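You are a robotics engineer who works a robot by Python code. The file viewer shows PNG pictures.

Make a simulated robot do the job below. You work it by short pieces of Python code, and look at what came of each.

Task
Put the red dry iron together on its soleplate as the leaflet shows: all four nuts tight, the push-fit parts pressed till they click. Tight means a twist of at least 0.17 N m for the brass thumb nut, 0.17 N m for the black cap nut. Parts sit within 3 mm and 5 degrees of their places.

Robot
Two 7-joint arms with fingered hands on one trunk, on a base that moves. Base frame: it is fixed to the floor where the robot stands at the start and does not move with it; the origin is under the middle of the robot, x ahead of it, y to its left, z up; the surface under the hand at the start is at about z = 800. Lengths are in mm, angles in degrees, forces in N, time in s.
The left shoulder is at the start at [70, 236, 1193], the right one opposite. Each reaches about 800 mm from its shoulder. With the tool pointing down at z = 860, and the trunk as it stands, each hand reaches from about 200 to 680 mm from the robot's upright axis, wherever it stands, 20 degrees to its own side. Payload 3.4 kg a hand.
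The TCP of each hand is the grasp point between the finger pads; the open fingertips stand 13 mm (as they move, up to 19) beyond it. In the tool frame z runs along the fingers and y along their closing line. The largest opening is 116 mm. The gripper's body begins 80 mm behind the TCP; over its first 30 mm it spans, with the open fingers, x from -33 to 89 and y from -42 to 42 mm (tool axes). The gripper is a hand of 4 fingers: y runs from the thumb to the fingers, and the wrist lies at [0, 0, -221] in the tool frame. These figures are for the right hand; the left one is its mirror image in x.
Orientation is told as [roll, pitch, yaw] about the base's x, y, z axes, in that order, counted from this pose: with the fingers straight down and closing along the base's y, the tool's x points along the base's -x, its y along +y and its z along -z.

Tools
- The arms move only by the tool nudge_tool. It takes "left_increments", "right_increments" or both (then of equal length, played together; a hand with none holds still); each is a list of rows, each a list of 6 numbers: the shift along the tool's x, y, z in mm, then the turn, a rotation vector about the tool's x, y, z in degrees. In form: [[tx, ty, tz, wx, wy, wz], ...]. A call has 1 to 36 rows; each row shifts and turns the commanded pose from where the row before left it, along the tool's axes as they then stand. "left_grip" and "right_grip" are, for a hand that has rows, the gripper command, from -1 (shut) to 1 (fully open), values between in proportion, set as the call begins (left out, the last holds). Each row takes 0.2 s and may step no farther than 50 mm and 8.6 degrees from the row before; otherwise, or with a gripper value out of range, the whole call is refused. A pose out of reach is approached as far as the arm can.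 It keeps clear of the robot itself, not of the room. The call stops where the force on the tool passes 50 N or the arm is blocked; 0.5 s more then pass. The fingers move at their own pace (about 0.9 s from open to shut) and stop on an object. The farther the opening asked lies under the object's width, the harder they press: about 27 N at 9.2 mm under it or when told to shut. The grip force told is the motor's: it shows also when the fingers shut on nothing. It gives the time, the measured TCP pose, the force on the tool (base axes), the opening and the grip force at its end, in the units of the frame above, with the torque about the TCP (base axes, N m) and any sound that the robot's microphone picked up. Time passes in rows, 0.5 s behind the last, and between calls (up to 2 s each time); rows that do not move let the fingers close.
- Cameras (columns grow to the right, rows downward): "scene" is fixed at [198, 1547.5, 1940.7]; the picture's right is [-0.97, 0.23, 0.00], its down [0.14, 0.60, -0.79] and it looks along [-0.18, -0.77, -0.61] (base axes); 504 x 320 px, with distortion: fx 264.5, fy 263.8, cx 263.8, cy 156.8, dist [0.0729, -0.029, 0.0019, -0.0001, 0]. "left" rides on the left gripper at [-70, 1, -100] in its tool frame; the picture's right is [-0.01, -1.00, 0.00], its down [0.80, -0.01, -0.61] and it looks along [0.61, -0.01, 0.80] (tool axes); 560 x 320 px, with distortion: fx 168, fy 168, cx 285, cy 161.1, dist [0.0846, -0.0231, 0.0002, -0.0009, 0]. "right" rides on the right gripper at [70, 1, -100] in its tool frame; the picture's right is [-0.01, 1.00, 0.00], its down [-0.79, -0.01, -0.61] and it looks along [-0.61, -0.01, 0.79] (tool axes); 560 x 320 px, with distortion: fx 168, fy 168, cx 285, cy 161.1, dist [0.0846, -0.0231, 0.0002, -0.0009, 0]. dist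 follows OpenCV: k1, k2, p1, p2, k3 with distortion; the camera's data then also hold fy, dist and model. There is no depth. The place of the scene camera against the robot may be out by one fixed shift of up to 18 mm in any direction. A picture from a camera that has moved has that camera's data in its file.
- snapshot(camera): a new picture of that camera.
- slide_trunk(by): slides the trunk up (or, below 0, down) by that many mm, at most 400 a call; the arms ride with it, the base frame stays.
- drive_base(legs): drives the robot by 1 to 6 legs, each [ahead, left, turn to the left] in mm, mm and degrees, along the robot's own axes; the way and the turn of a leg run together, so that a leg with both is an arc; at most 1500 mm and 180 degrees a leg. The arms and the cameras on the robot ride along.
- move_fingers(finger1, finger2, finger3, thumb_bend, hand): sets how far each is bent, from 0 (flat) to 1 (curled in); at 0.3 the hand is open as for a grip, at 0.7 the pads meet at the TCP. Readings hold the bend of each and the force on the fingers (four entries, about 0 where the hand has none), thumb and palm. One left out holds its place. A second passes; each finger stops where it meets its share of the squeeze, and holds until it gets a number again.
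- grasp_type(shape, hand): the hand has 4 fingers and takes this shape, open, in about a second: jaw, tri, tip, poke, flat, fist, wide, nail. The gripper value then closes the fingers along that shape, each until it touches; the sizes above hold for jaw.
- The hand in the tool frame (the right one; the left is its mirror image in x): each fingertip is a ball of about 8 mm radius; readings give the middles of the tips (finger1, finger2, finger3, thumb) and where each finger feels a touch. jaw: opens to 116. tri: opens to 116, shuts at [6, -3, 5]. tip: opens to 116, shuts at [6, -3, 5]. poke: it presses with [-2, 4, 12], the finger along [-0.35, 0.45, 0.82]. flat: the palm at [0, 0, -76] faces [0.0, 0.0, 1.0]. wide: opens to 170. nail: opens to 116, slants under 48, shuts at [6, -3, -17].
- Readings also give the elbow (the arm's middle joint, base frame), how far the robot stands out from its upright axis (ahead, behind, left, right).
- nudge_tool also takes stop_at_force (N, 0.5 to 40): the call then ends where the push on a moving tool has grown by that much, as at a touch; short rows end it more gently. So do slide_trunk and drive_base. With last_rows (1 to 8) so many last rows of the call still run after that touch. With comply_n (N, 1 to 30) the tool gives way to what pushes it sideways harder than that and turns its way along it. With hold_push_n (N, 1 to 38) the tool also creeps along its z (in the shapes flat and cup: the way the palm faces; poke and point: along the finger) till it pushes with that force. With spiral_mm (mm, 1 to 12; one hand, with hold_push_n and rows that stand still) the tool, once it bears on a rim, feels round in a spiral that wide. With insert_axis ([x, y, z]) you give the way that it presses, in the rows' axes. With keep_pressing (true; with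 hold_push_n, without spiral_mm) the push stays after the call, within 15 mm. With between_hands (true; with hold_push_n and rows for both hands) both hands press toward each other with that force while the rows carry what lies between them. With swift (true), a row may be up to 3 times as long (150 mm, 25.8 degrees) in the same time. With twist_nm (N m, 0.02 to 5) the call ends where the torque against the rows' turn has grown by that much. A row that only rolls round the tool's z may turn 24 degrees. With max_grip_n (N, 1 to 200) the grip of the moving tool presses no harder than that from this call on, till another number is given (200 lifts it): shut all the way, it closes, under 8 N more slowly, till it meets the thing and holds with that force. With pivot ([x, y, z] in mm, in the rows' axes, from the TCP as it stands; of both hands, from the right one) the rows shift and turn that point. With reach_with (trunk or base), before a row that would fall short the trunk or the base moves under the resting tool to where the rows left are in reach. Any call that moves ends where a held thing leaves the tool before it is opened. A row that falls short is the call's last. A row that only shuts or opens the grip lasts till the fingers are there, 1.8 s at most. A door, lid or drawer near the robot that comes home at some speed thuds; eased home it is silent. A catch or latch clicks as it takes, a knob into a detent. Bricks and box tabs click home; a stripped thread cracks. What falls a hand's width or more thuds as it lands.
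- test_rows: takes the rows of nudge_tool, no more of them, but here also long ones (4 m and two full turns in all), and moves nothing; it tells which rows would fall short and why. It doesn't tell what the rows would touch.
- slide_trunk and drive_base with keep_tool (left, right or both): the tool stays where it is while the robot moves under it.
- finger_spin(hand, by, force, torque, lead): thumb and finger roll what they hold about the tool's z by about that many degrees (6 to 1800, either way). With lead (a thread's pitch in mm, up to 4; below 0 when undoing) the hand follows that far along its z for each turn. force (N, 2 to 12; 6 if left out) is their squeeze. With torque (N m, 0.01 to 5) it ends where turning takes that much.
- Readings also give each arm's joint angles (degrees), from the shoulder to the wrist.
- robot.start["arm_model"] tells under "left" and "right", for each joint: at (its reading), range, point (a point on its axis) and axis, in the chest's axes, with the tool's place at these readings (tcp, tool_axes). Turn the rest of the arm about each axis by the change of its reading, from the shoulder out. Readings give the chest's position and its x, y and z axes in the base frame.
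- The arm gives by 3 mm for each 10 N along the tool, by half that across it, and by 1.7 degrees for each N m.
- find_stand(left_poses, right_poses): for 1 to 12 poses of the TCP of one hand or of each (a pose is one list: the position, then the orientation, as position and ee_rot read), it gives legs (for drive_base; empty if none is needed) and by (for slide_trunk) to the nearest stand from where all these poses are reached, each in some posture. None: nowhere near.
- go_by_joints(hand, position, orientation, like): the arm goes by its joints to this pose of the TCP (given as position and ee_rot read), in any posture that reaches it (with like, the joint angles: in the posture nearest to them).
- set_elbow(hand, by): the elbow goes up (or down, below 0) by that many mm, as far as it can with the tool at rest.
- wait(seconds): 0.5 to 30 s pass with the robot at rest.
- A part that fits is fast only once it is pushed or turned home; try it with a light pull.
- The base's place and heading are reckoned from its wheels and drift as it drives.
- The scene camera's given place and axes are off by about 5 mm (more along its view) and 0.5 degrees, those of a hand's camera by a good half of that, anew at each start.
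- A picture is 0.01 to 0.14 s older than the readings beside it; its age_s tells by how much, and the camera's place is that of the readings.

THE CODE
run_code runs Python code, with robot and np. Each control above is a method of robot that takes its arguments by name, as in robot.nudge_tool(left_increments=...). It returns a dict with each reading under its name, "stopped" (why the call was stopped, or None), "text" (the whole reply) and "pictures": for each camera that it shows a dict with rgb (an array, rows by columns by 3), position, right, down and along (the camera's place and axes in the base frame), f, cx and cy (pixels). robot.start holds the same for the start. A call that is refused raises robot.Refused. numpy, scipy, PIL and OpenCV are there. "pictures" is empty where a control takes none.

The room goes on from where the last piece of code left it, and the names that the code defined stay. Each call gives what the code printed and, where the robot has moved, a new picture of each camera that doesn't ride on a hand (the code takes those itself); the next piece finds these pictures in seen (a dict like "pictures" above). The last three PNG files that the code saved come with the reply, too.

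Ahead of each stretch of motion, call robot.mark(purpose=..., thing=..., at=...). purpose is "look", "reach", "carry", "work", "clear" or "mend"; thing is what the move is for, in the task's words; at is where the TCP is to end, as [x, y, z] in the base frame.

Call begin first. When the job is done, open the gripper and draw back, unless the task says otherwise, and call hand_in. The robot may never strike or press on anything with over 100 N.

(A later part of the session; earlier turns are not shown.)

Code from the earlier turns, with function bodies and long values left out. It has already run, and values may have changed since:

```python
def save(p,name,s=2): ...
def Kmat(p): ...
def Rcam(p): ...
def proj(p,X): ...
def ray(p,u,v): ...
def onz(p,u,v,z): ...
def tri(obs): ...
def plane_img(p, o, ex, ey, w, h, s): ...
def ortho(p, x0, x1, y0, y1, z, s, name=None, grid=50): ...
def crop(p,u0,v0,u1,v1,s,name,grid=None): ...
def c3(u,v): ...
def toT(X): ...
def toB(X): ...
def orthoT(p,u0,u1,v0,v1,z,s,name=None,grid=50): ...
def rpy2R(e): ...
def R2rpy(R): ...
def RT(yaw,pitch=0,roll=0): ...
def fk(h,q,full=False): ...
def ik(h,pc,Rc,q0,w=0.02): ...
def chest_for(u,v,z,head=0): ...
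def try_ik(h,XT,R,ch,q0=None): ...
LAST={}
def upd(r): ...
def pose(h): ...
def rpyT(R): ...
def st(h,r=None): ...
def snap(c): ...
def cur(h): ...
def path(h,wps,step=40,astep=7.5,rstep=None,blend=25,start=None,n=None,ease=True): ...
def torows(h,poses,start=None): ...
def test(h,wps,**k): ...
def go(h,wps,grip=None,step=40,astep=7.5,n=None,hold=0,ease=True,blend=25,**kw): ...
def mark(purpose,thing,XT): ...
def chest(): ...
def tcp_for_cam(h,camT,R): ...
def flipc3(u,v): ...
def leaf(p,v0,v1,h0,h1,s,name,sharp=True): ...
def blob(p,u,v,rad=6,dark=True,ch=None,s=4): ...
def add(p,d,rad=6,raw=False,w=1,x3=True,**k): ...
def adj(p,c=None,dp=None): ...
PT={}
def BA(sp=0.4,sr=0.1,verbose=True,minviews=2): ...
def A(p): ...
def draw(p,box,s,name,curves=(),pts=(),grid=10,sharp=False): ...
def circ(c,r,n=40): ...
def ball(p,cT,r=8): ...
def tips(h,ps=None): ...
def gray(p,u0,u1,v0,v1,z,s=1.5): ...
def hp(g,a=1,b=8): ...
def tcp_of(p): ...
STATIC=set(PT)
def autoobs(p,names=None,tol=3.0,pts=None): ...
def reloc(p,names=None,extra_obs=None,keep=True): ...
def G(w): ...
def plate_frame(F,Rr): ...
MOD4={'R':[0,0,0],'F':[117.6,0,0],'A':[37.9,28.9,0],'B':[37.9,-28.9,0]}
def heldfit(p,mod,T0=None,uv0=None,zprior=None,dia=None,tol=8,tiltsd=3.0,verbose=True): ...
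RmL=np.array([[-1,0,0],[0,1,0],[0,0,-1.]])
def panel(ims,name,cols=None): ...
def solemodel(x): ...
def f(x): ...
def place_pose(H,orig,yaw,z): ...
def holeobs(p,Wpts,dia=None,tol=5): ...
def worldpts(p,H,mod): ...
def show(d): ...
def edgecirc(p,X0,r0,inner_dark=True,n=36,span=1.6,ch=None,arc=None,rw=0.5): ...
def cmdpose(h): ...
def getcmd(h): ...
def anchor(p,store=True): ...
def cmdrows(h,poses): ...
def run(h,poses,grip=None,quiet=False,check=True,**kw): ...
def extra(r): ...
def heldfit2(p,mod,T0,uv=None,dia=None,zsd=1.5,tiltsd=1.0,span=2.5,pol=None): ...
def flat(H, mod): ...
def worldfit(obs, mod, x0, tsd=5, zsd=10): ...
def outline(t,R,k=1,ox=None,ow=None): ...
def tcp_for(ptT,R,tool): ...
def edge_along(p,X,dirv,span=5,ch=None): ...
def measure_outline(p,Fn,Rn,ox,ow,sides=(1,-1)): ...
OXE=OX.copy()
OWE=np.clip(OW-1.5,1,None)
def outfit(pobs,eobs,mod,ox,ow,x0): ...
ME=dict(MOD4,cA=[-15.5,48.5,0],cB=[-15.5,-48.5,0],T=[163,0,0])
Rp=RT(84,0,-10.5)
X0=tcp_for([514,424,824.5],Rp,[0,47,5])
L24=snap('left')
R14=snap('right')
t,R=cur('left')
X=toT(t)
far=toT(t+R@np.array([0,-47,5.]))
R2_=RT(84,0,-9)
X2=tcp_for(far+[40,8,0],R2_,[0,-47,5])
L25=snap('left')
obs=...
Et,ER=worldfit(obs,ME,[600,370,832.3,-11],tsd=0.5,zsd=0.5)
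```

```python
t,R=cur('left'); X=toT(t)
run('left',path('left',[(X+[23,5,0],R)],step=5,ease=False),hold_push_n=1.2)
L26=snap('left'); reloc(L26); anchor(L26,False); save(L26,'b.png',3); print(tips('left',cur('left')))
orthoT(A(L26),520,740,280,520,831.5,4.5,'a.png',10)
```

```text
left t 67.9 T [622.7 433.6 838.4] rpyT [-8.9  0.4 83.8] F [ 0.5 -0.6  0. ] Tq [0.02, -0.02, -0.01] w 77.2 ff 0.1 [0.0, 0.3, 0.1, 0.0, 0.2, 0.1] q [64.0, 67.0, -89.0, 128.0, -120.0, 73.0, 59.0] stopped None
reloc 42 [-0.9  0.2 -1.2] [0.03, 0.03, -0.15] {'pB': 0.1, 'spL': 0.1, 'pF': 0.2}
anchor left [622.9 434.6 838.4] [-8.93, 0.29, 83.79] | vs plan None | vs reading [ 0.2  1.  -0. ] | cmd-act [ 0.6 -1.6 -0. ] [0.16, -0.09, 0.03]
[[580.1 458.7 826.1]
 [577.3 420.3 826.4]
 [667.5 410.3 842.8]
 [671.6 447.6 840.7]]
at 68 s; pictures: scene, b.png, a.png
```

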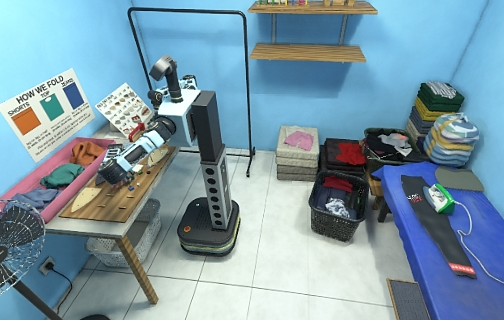

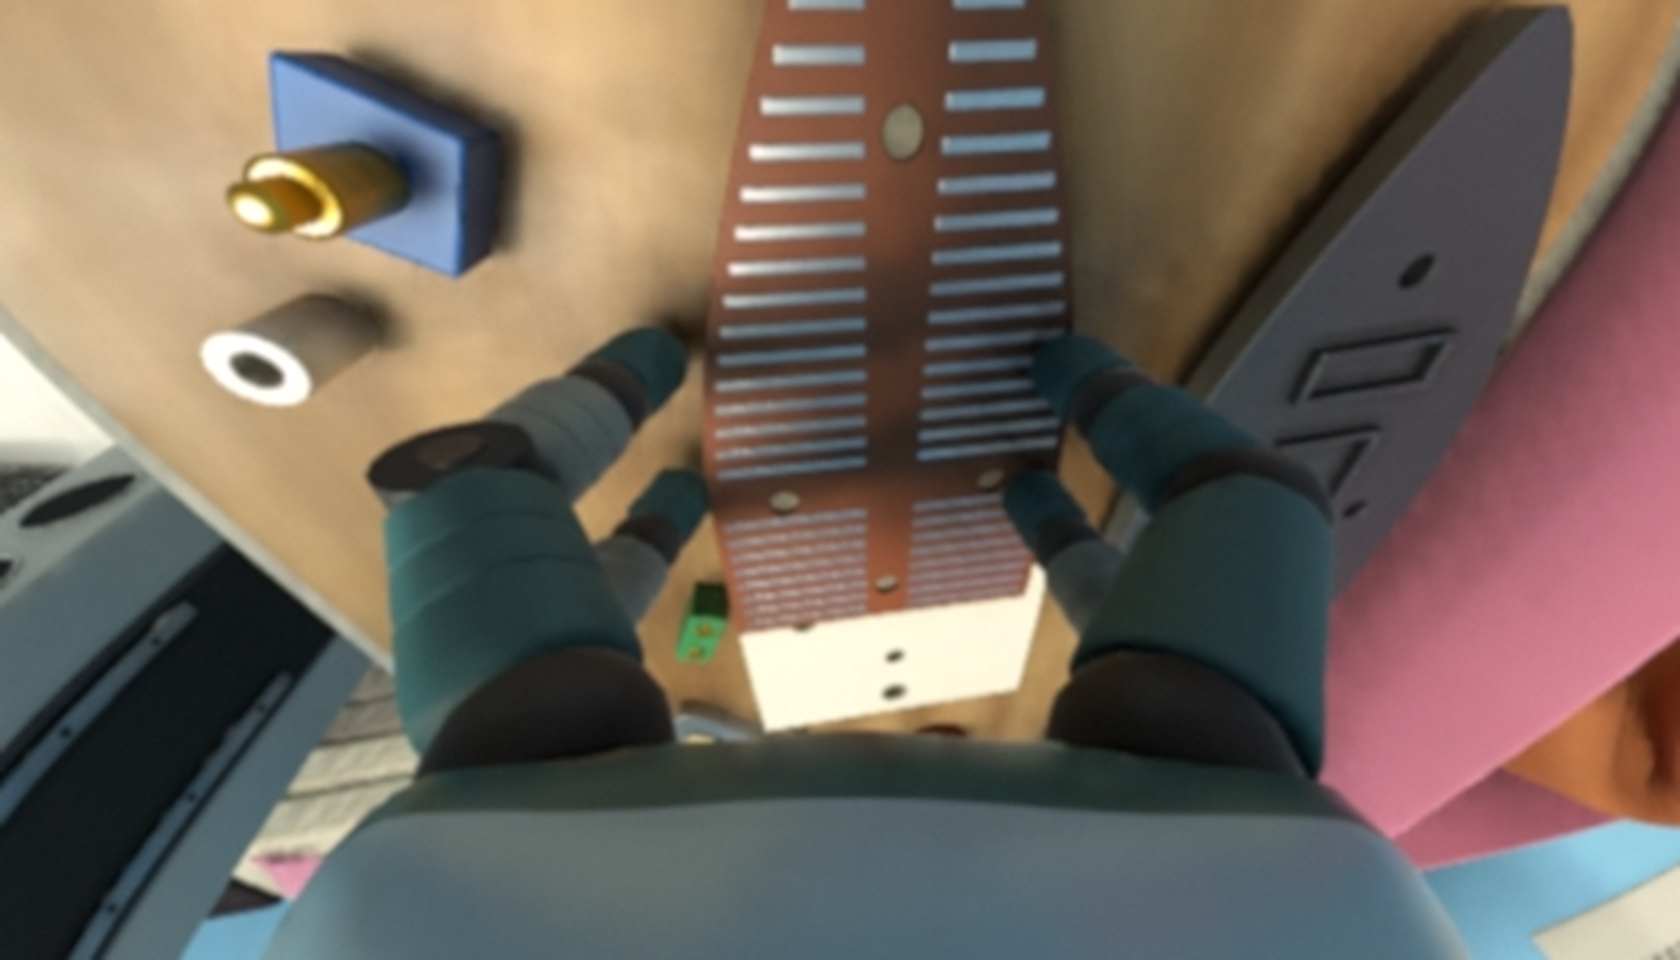

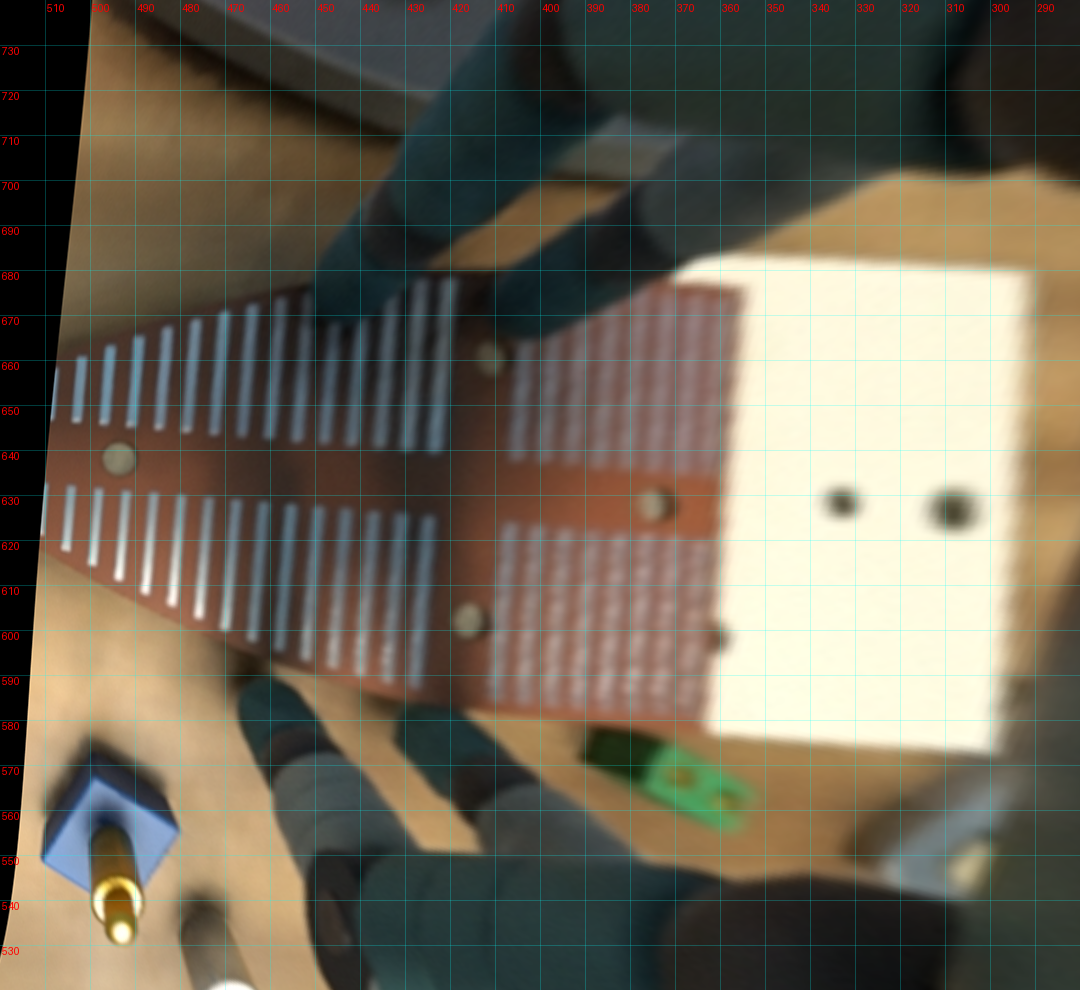

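```python
obs=[(L26,'F',blob(L26,*c3(903,131),13,dark=False)),(L26,'A',blob(L26,*c3(784,502),6,dark=False)),(L26,'B',blob(L26,*c3(990,478),5,dark=False)),(L26,'R',blob(L26,*c3(886,583),5,dark=False))]
Et,ER=worldfit(obs,ME,[628,375,832.3,-5],tsd=0.5,zsd=0.5)
g=Et+ER@np.array([72,0,0]); yw=np.degrees(np.arctan2(-ER[0,0],ER[1,0])); print(g,yw)
t,R=cur('left'); X=toT(t); Rg=RT(90+yw)
mark('reach','heating element',[g[0],g[1],831])
go('left',[(X+[0,0,4],R,2),([g[0]+.5,g[1],847],Rg,6),([g[0]+.5,g[1],831],Rg,4)],grip=G(105),stop_at_force=3,ease=False,astep=4)
L27=snap('left'); reloc(L27); anchor(L27); save(L27,'a.png',3); print(tips('left',cur('left')))
```

```text
pose [627.68, 376.76, 832.42, -5.01, 0.06, -0.06] res [0.0, 0.1, -0.4, -0.1, 0.1, -0.1, 0.1, 0.0]
[634.  448.5 832.5] -5.0097075579230355
left t 70.5 T [635.9 447.6 831.6] rpyT [ 0.1  0.  85. ] F [ 0.5 -0.5  0.2] Tq [-0.03, -0.03, 0.02] w 105.7 ff 0.0 [0.0, 0.1, 0.0, 0.0, 0.0, 0.1] q [65.0, 63.0, -88.0, 117.0, -110.0, 78.0, 51.0] stopped None
reloc 43 [-0.7  0.1  0. ] [0.05, 0.05, -0.03] {'pB': 0.3, 'spL': 0.1, 'pF': 0.2}
anchor left [635.2 448.6 831.2] [-0.09, -0.1, 85.11] | vs plan [0.7 0.1 0.2] | vs reading [-0.8  0.9 -0.4] | cmd-act [ 0.2 -1.3 -0.2] [0.05, 0.0, -0.1]
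[[576.5 472.4 826.3]
 [573.7 434.8 826.1]
 [692.9 424.5 826.1]
 [697.3 461.1 826.4]]
at 70 s; pictures: scene, a.png
```

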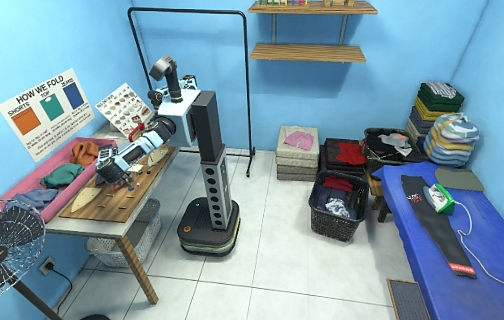

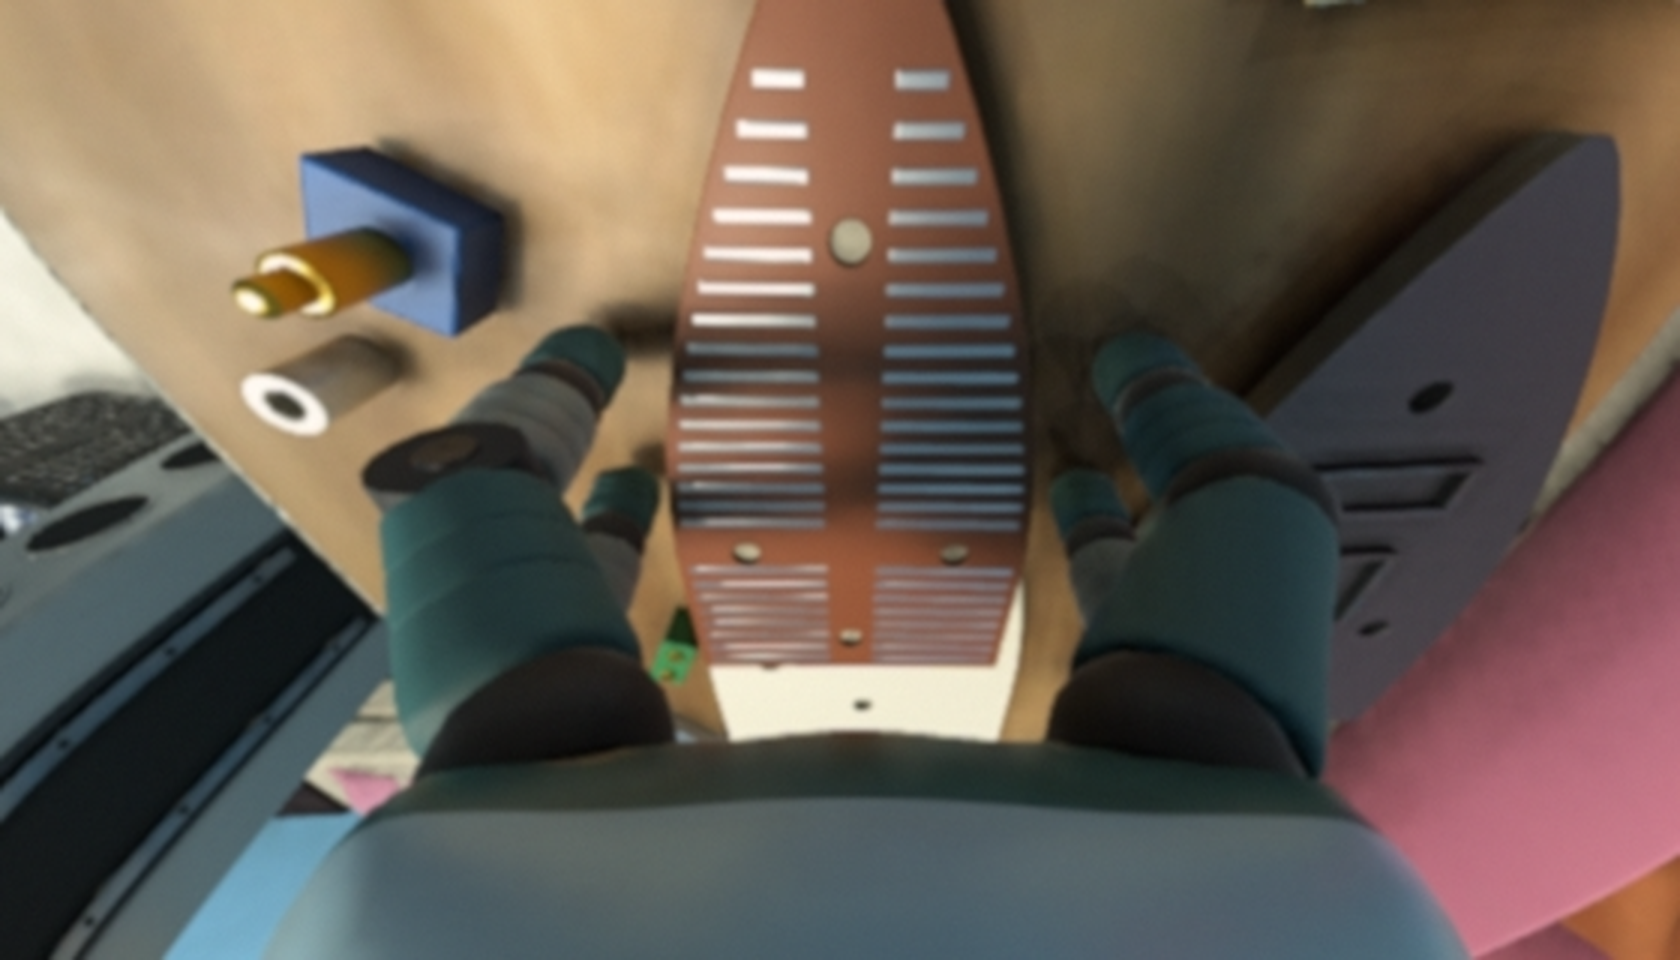

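```python
t,R=cur('left'); X=toT(t)
run('left',[(t,R)]*4,grip=-1,max_grip_n=10); print(LAST['left_fingertips'])
L28=snap('left'); reloc(L28); anchor(L28,False)
H=heldfit2(L28,MOD4,(np.array([72,0,-1.]),RmL),span=3,zsd=3,tiltsd=3)
mark('carry','heating element',[540,196,833])
go('left',[(X+[0,0,14],R)],step=7); print(LAST['left_fingertips'])
L29=snap('left'); reloc(L29); anchor(L29,False); save(L29,'a.png',3)
H=heldfit2(L29,MOD4,H,span=3,zsd=3,tiltsd=3)
```

```text
left t 72.6 T [635.7 447.9 831.5] rpyT [ 0.   0.1 85.1] F [-0.   0.3 -0.7] Tq [-0.1, 0.04, -0.02] w 75.5 ff 10.1 [8.2, 9.2, 8.2, 0.0, 9.4, 0.0] q [65.0, 63.0, -88.0, 117.0, -109.0, 78.0, 51.0] stopped None
[[-18.2, 43.2, 5.5], [19.0, 52.3, 4.8], [19.1, -51.5, 5.2], [-19.4, -41.1, 3.9]]
reloc 44 [-0.7  0.1  0. ] [0.05, 0.05, -0.04] {'pB': 0.3, 'spL': 0.1, 'pF': 0.2}
anchor left [634.9 448.7 831.1] [-0.05, -0.01, 85.13] | vs plan [-0.3  0.1 -0.1] | vs reading [-0.7  0.8 -0.4] | cmd-act [ 0.1 -1.5 -0. ] [0.14, -0.04, -0.12]
held: d [0.14, 1.22, -2.11, 4.68, 1.33, 1.44] res [-2.2, -0.1, -0.0, -0.1, 3.6, 0.2, 0.0, 0.0] {'R': [72.1, 1.2, -3.1], 'F': [-45.4, -1.8, -0.5], 'A': [33.6, 29.0, 0.1], 'B': [35.0, -28.6, -4.6]}
left t 73.9 T [636.2 447.8 845.3] rpyT [ 0.   0.  85.1] F [ 0.7 -0.2 -0.9] Tq [0.03, 0.02, 0.04] w 64.1 ff 9.9 [2.3, 8.9, 8.7, 0.0, 2.5, 0.0] q [66.0, 63.0, -86.0, 118.0, -108.0, 79.0, 52.0] stopped None
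[[-18.8, 34.3, 5.4], [18.6, 47.7, 4.9], [18.9, -48.4, 6.0], [-19.1, -34.2, 3.7]]
reloc 45 [-0.3  1.1 -0.4] [0.05, 0.0, -0.0] {'pB': 0.2, 'spL': 0.1, 'pF': 0.1}
anchor left [635.3 448.6 844.7] [-0.11, -0.15, 85.1] | vs plan [ 0.1  0.  -0.5] | vs reading [-1.   0.8 -0.6] | cmd-act [ 0.5 -1.7  0.3] [0.12, -0.02, -0.12]
held: d [0.17, 0.91, 0.43, 2.73, 1.27, 0.54] res [-0.8, 0.0, -0.0, 0.0, 0.0, -0.0, 1.7, -0.1] {'R': [72.3, 2.1, -2.7], 'F': [-45.1, -2.2, 2.3], 'A': [33.6, 29.4, 2.7], 'B': [35.4, -27.9, -4.8]}
at 74 s; pictures: scene, a.png
```

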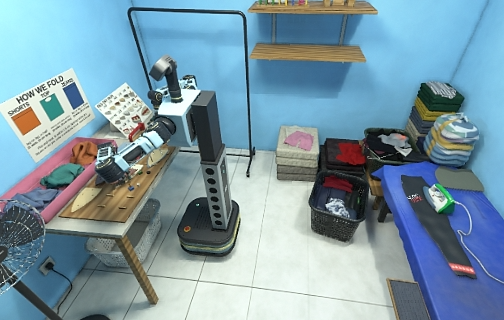

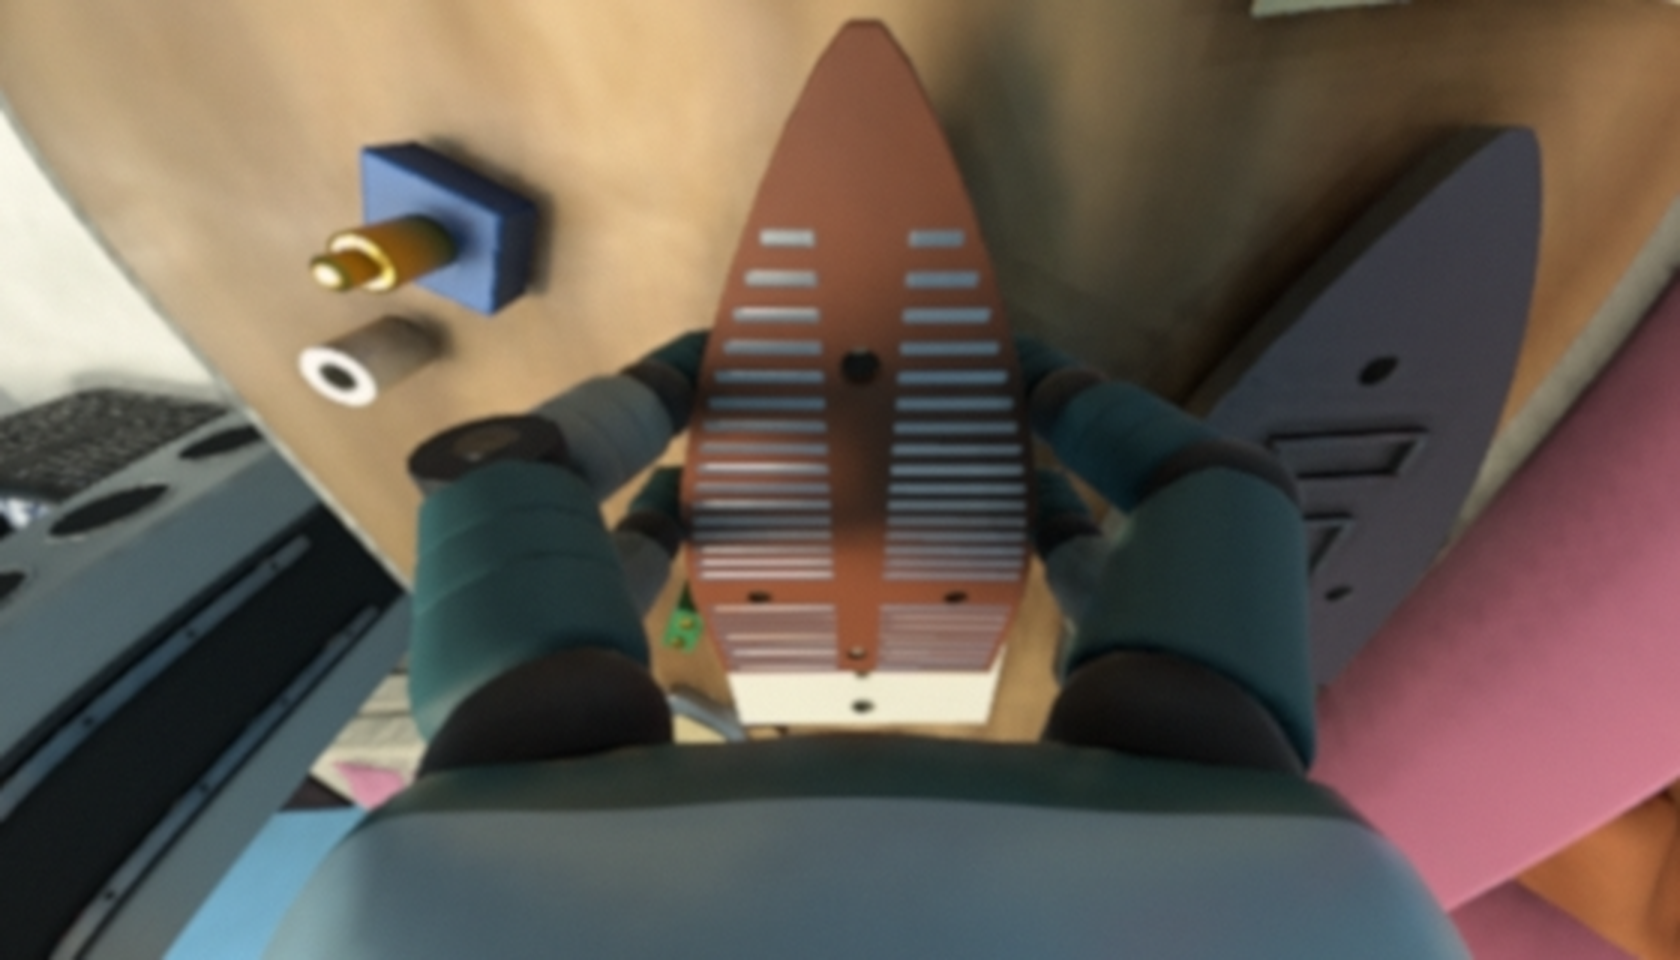

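```python
L30=snap('left'); reloc(L30); save(L30,'a.png',3)
R15=snap('right'); reloc(R15); crop(R15,215,205,315,280,12,'b.png',10)
save(L28,'c.png',2)
```

```text
reloc 46 [-0.3  1.1 -0.4] [0.05, 0.0, -0.0] {'pB': 0.2, 'spL': 0.1, 'pF': 0.1}
reloc 47 [-0.3  0.1 -1.1] [0.0, 0.08, 0.01] {'spR': 0.2, 'nut2': 0.2, 'nut1': 0.2}
at 74 s; pictures: a.png, b.png, c.png
```

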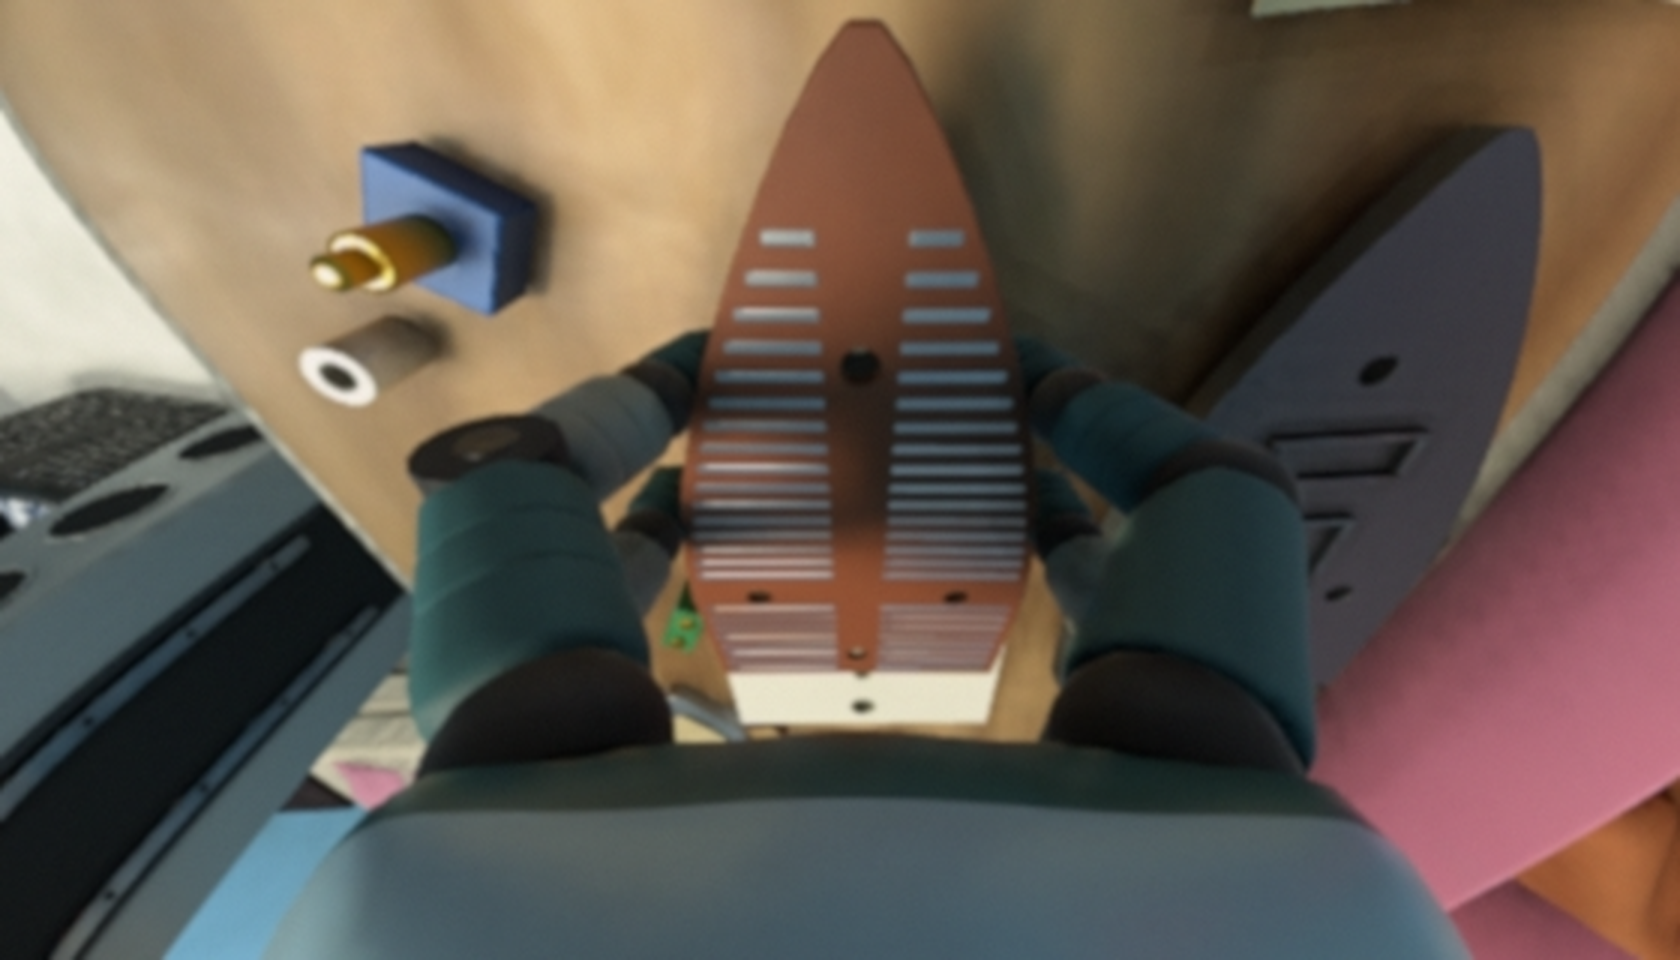

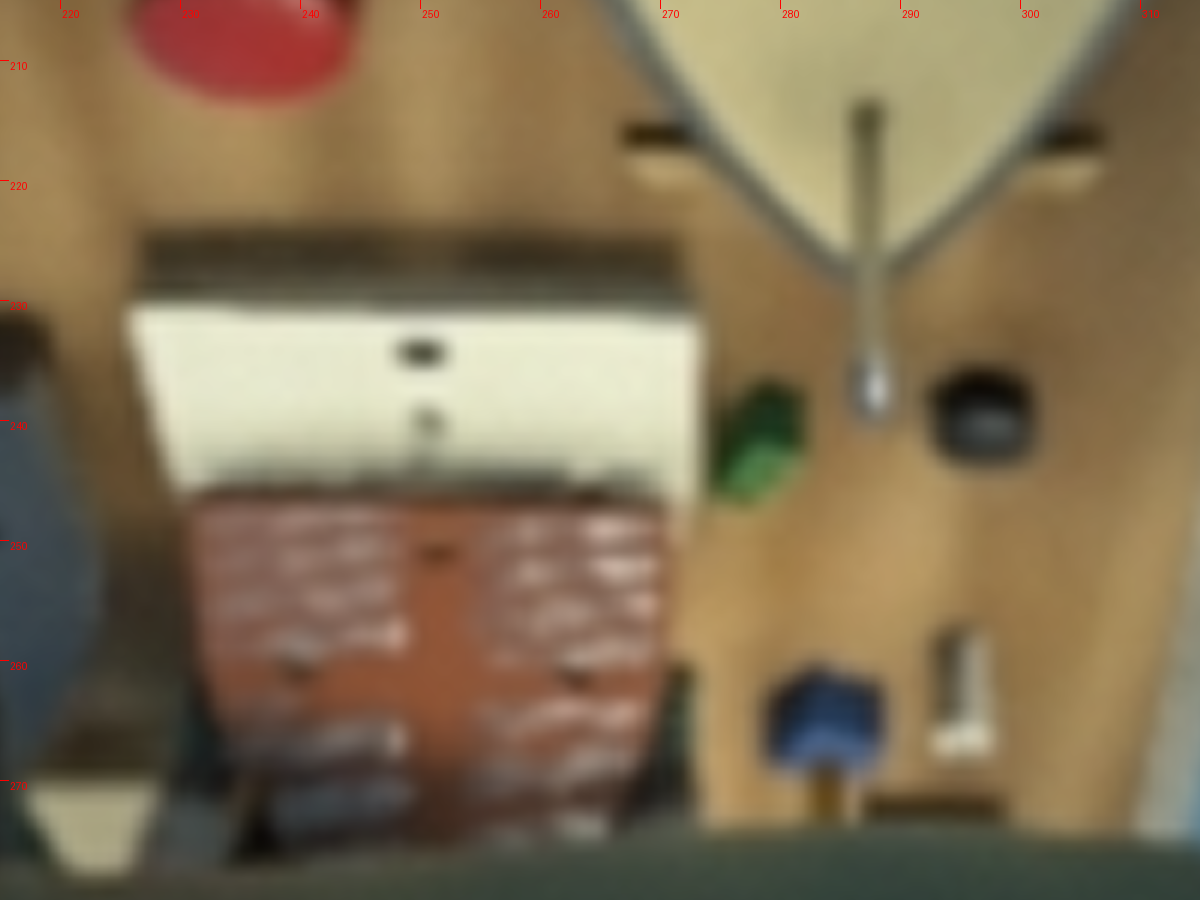

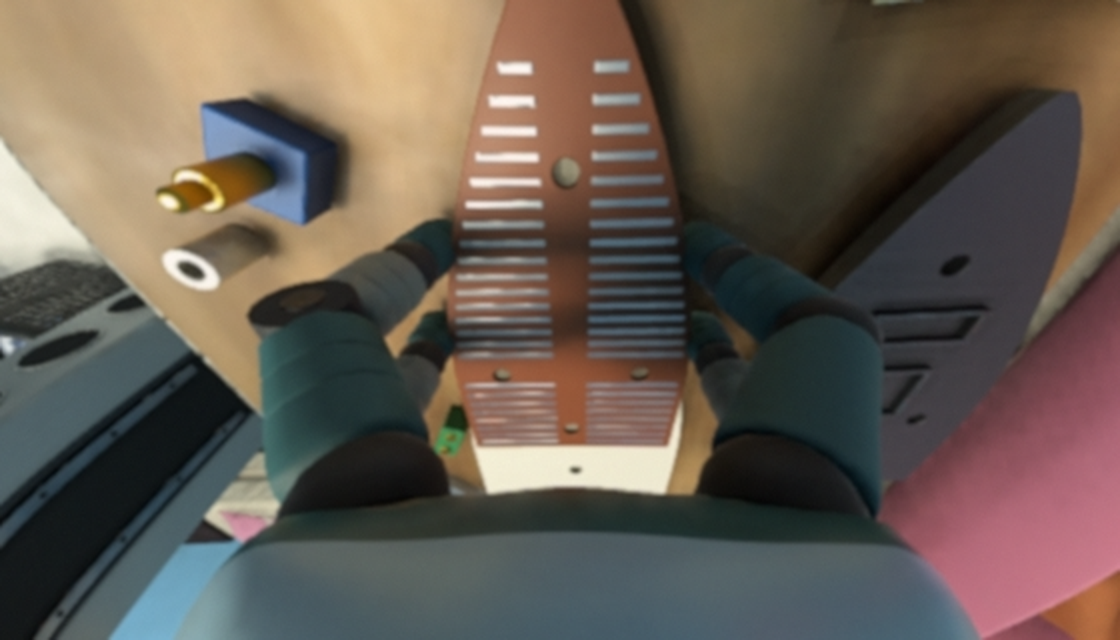

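```python
ME['T']=[164,0,0]
uv={'F':blob(L30,*c3(860,366),10),'A':blob(L30,*c3(759,597),6),'B':blob(L30,*c3(956,597),6),'R':c3(856,653),'cA':c3(727,671),'cB':c3(990,670)}
H=heldfit2(L30,{k:ME[k] for k in uv},(np.array([88,0,5.]),RmL),uv=uv,zsd=30,tiltsd=30)
print(show(worldpts(L30,H,ME)))
uv={'F':blob(L28,565.5/2,171.5/2,10,dark=False),'A':(251,187),'B':(319.5,186.3),'R':(285.3,213.7),'cA':(238.8,222.5),'cB':(334.3,222.3)}
H2=heldfit2(L28,{k:ME[k] for k in uv},(np.array([75,0,0.]),RmL),uv=uv,zsd=30,tiltsd=30)
print(LAST['left_bend'])
```

```text
held: d [-1.04, -1.01, -2.72, -0.28, -10.6, -0.31] res [-0.1, 0.0, 0.2, 0.0, 0.3, -0.0, 0.4, -0.4, -0.6, 0.0, -0.4, 0.2] {'F': [-28.6, -0.4, -19.3], 'A': [49.9, 28.1, -4.8], 'B': [49.5, -29.7, -4.6], 'R': [87.0, -1.0, 2.3], 'cA': [102.5, 47.4, 4.9], 'cB': [101.9, -49.6, 5.3]}
{'R': [628.8, 361.9, 842.2], 'F': [638.1, 477.0, 864.1], 'A': [603.0, 401.3, 849.3], 'B': [660.6, 396.7, 849.2], 'cA': [579.3, 350.5, 839.4], 'cB': [676.0, 342.8, 839.2], 'T': [641.8, 522.5, 872.8]}
held: d [-2.19, -1.5, -3.28, 0.21, -1.65, -1.2] res [-0.1, 0.1, -0.1, -0.2, 1.1, 0.0, 0.8, -0.5, -0.1, 0.2, -0.2, 0.1] {'F': [-44.7, 1.0, -6.7], 'A': [35.5, 28.2, -4.3], 'B': [34.3, -29.6, -4.5], 'R': [72.8, -1.5, -3.3], 'cA': [89.3, 46.7, -2.6], 'cB': [87.3, -50.3, -3.0]}
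[0.52, 0.43, 0.41, 0.51]
at 74 s; pictures: none, as the robot has not moved
```

```python
t,R=cur('left'); X=toT(t)
mark('mend','heating element',X+[4.7,53,-12])
go('left',[(X+[4.7,53,-2],R,18),(X+[4.7,53,-12],R,5)],ease=False)
print(LAST['left_fingertips'])
L31=snap('left'); reloc(L31); anchor(L31,False); save(L31,'a.png',3)
```

```text
left t 75.3 T [639.9 498.6 833.1] rpyT [ 0.1 -0.2 84.9] F [-0.5  0.3  0.5] Tq [-0.04, -0.03, 0.03] w 64.0 ff 10.2 [2.2, 8.7, 8.6, 0.1, 2.6, 0.0] q [64.0, 70.0, -86.0, 115.0, -107.0, 76.0, 42.0] stopped None
[[-18.8, 34.3, 5.4], [18.8, 46.7, 6.1], [18.9, -48.4, 6.0], [-19.1, -34.2, 3.7]]
reloc 48 [-0.5 -0.  -0.6] [0.02, 0.03, -0.01] {'m2R': 0.1}
anchor left [641.7 499.8 832. ] [0.04, -0.37, 85.1] | vs plan [ 1.7 -1.8 -0.7] | vs reading [ 1.7  1.1 -1.1] | cmd-act [-1.4  0.2  1.3] [-0.11, -0.14, -0.12]
at 75 s; pictures: scene, a.png
```

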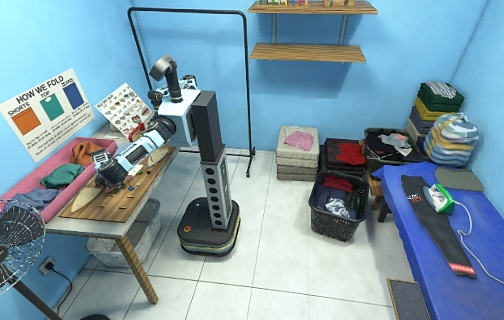

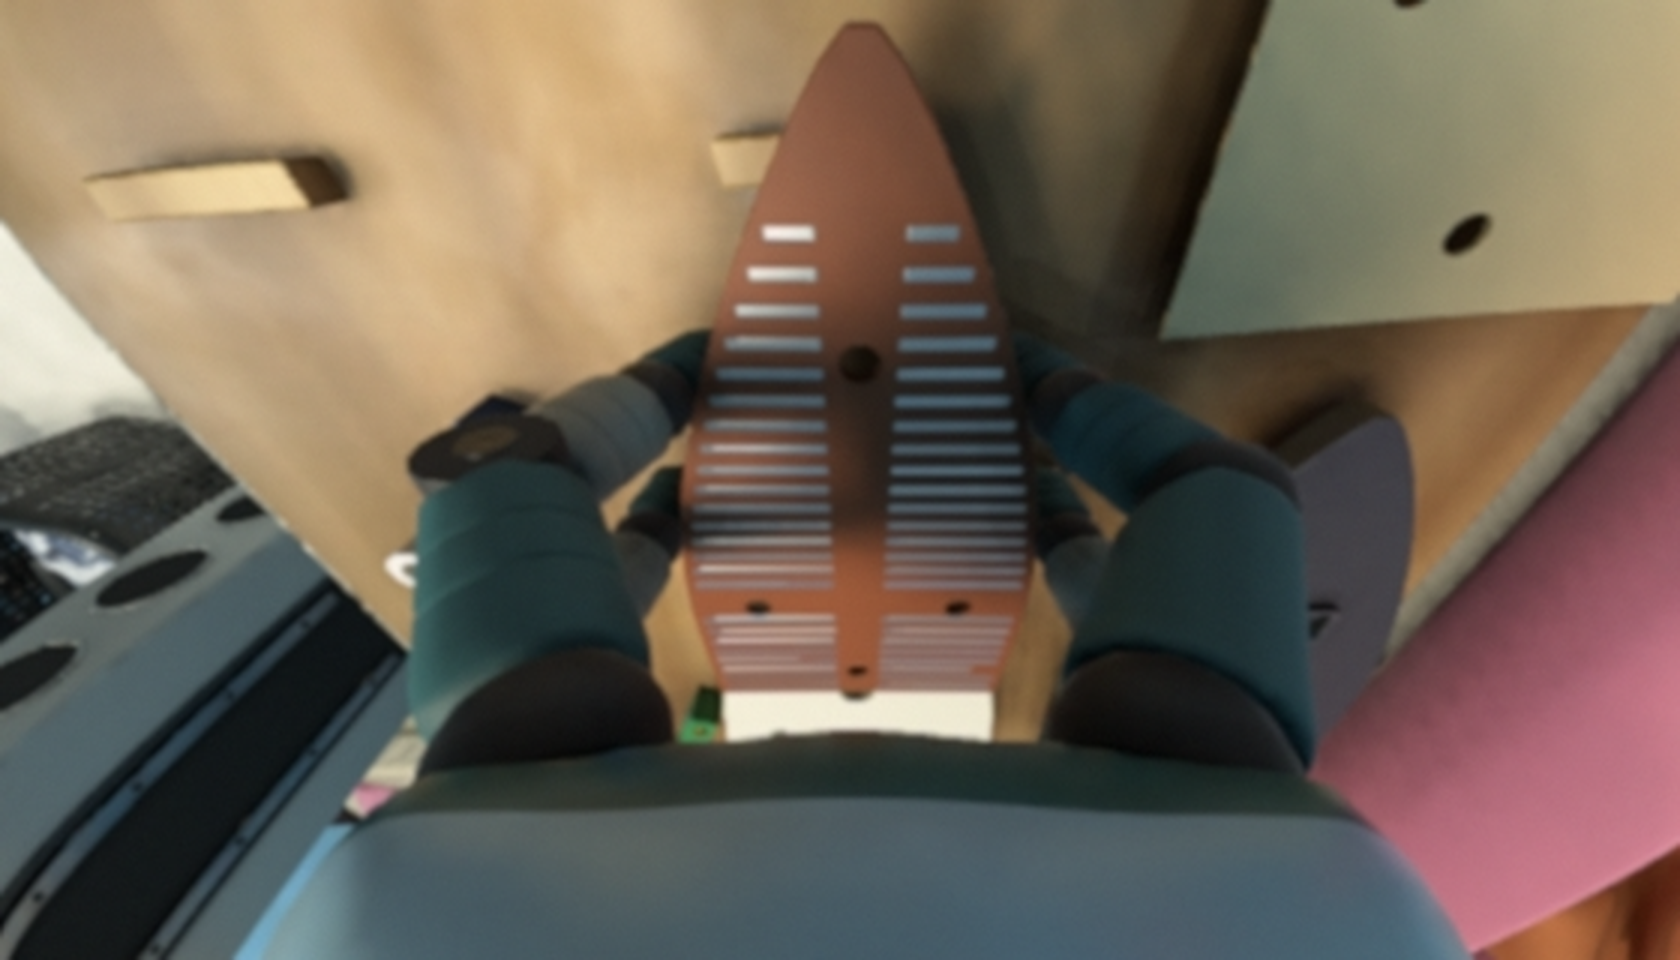

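```python
t,R=cur('left'); X=toT(t)
go('left',[(X+[-1,0,-3],R)],grip=G(105),n=2,hold=1)
L32=snap('left'); reloc(L32); anchor(L32,False); save(L32,'a.png',3)
orthoT(A(L32),540,740,360,580,832.3,4.5,'b.png',10)
```

```text
left t 76.6 T [639.8 500.2 828.5] rpyT [ 0.1 -0.3 84.9] F [-0.8 -0.2  0.5] Tq [0.01, 0.01, 0.02] w 107.0 ff 0.0 [0.0, 0.0, 0.0, 0.1, 0.0, 0.0] q [64.0, 70.0, -86.0, 115.0, -108.0, 76.0, 42.0] stopped None
no features
anchor left [641.1 501.1 829.9] [0.19, -0.44, 85.15] | vs plan [0.5 1.3 0.9] | vs reading [1.3 0.9 1.4] | cmd-act [-1.8 -1.3  0.2] [-0.2, -0.29, -0.17]
at 77 s; pictures: scene, a.png, b.png
```

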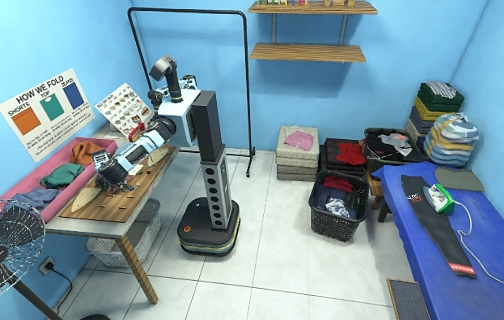

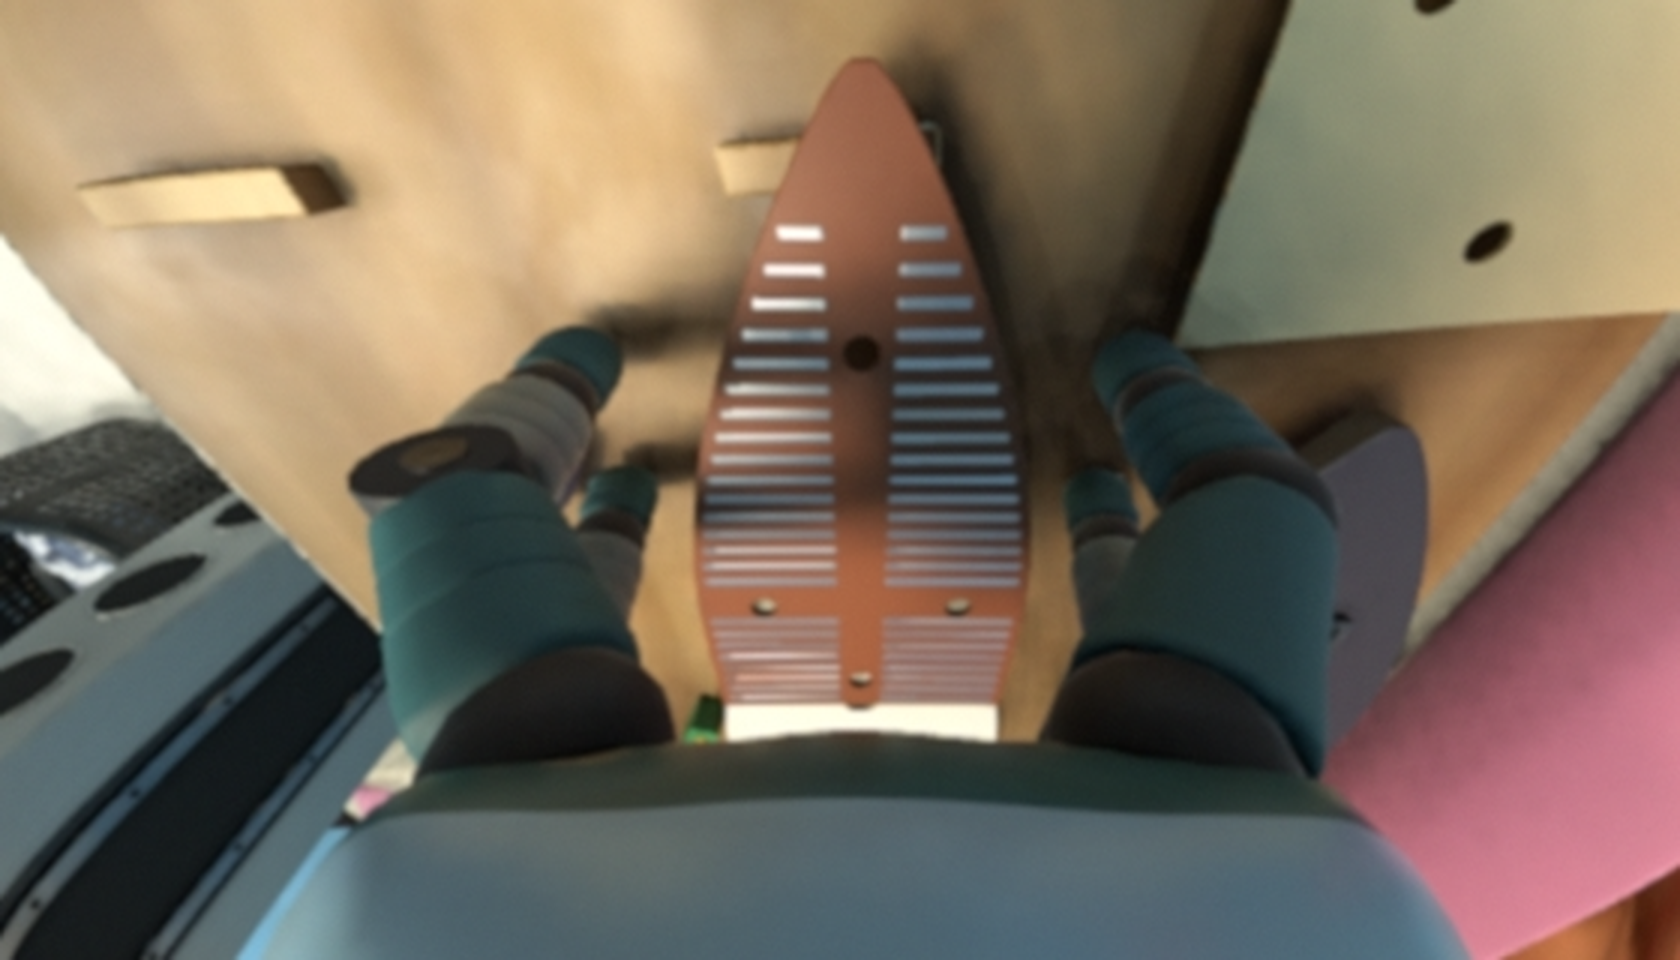

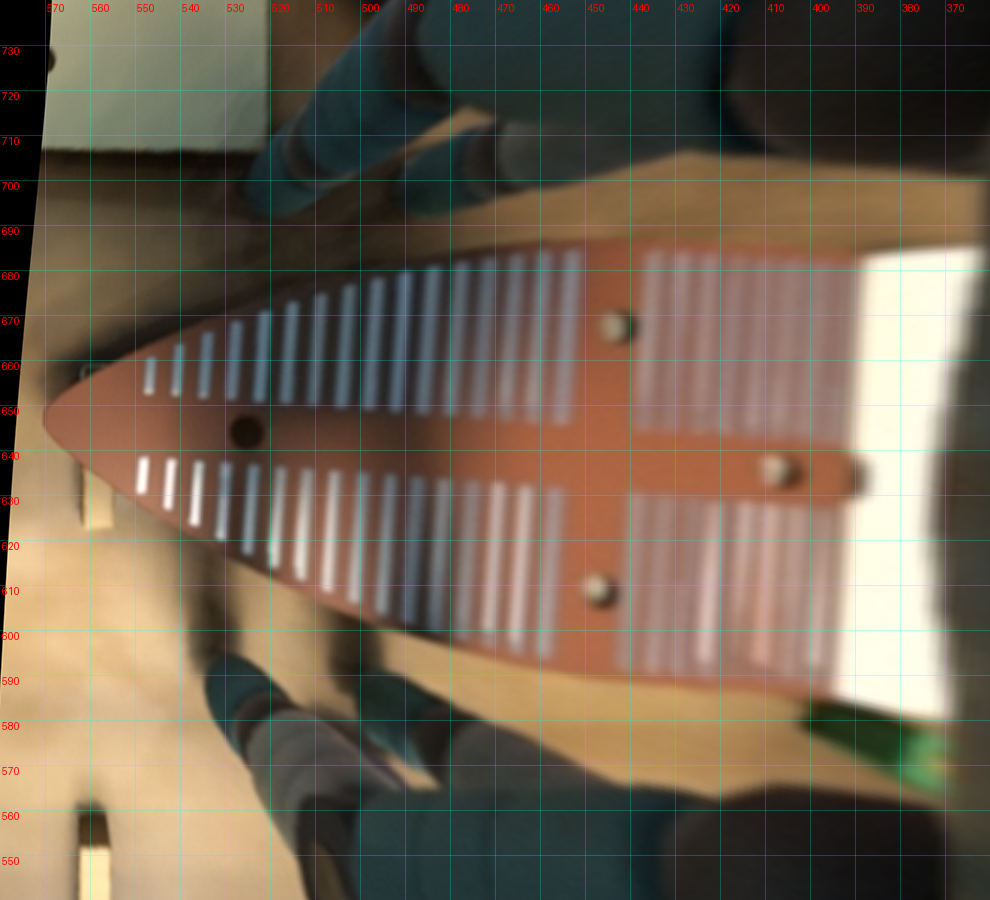

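```python
obs=[(L32,'F',blob(L32,*c3(861,353),9)),(L32,'A',blob(L32,*c3(764,607),5,dark=False)),(L32,'B',blob(L32,*c3(958,607),5,dark=False)),(L32,'R',blob(L32,*c3(860,679),4,dark=False))]
Et,ER=worldfit(obs,ME,[635,407,832.3,-4],tsd=0.5,zsd=0.5)
g=Et+ER@np.array([35,0,0]); yw=np.degrees(np.arctan2(-ER[0,0],ER[1,0])); print(g,yw)
mark('reach','heating element',[g[0],g[1],830])
go('left',[([g[0]-0.3,g[1],830],RT(90+yw))],step=15)
L33=snap('left'); reloc(L33); anchor(L33,False)
t,R=cur('left'); X=toT(t)
run('left',[(t,R)]*4,grip=-1,max_grip_n=10); print(LAST['left_fingertips'])
mark('carry','heating element',[540,160,840])
go('left',[(X+[0,0,14],R)],step=7); print(LAST['left_fingertips'])
L34=snap('left'); reloc(L34); anchor(L34,False); save(L33,'b.png',2); save(L34,'a.png',3)
```

```text
pose [636.03, 407.92, 831.89, -3.94, 0.01, -0.1] res [-0.0, -0.1, 0.0, 0.1, -0.0, 0.1, -0.0, 0.0]
[638.4 442.8 832. ] -3.940645705082859
left t 78.3 T [637.2 442.3 828.8] rpyT [-0.3 -0.2 85.9] F [-0.2 -0.2 -0.1] Tq [0.02, 0.02, -0.02] w 105.7 ff 0.1 [0.1, 0.0, 0.0, 0.0, 0.0, 0.1] q [66.0, 62.0, -88.0, 117.0, -110.0, 78.0, 53.0] stopped None
reloc 50 [0.2 0.6 0.8] [0.01, -0.03, -0.05] {'pB': 0.2, 'spL': 0.1, 'pF': 0.2}
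anchor left [636.6 443.7 829.9] [-0.42, -0.2, 85.99] | vs plan [-1.5  0.8 -0.1] | vs reading [-0.5  1.3  1.1] | cmd-act [-0.6 -2.2  0.1] [-0.36, 0.15, -0.11]
left t 80.0 T [637.2 442.  828.7] rpyT [-0.3 -0.2 86. ] F [-0.4  0.9 -0.6] Tq [0.02, 0.02, 0.03] w 91.5 ff 10.2 [9.1, 9.1, 9.1, 0.1, 9.1, 0.0] q [66.0, 62.0, -89.0, 117.0, -110.0, 78.0, 53.0] stopped None
[[-19.2, 51.8, 4.4], [18.8, 54.1, 5.0], [19.1, -55.2, 5.3], [-18.4, -53.0, 5.1]]
left t 81.1 T [635.5 442.6 844.4] rpyT [-0.3 -0.1 86. ] F [ 0.3  0.2 -1. ] Tq [-0.02, -0.05, -0.02] w 91.5 ff 9.7 [9.0, 9.0, 9.2, 0.0, 9.1, 0.1] q [67.0, 63.0, -87.0, 118.0, -108.0, 79.0, 53.0] stopped None
[[-19.2, 51.8, 4.4], [18.8, 54.1, 5.0], [19.1, -55.2, 5.3], [-18.4, -53.0, 5.1]]
reloc 51 [-0.2  0.4 -0.1] [0.01, -0.02, -0.1] {'spL': 0.1, 'pF': 0.1}
anchor left [636.3 443.9 844.6] [-0.34, -0.11, 86.04] | vs plan [-0.3  0.2  0.7] | vs reading [0.8 1.3 0.2] | cmd-act [-0.7 -2.3 -0.4] [-0.29, 0.06, -0.14]
at 81 s; pictures: scene, b.png, a.png
```

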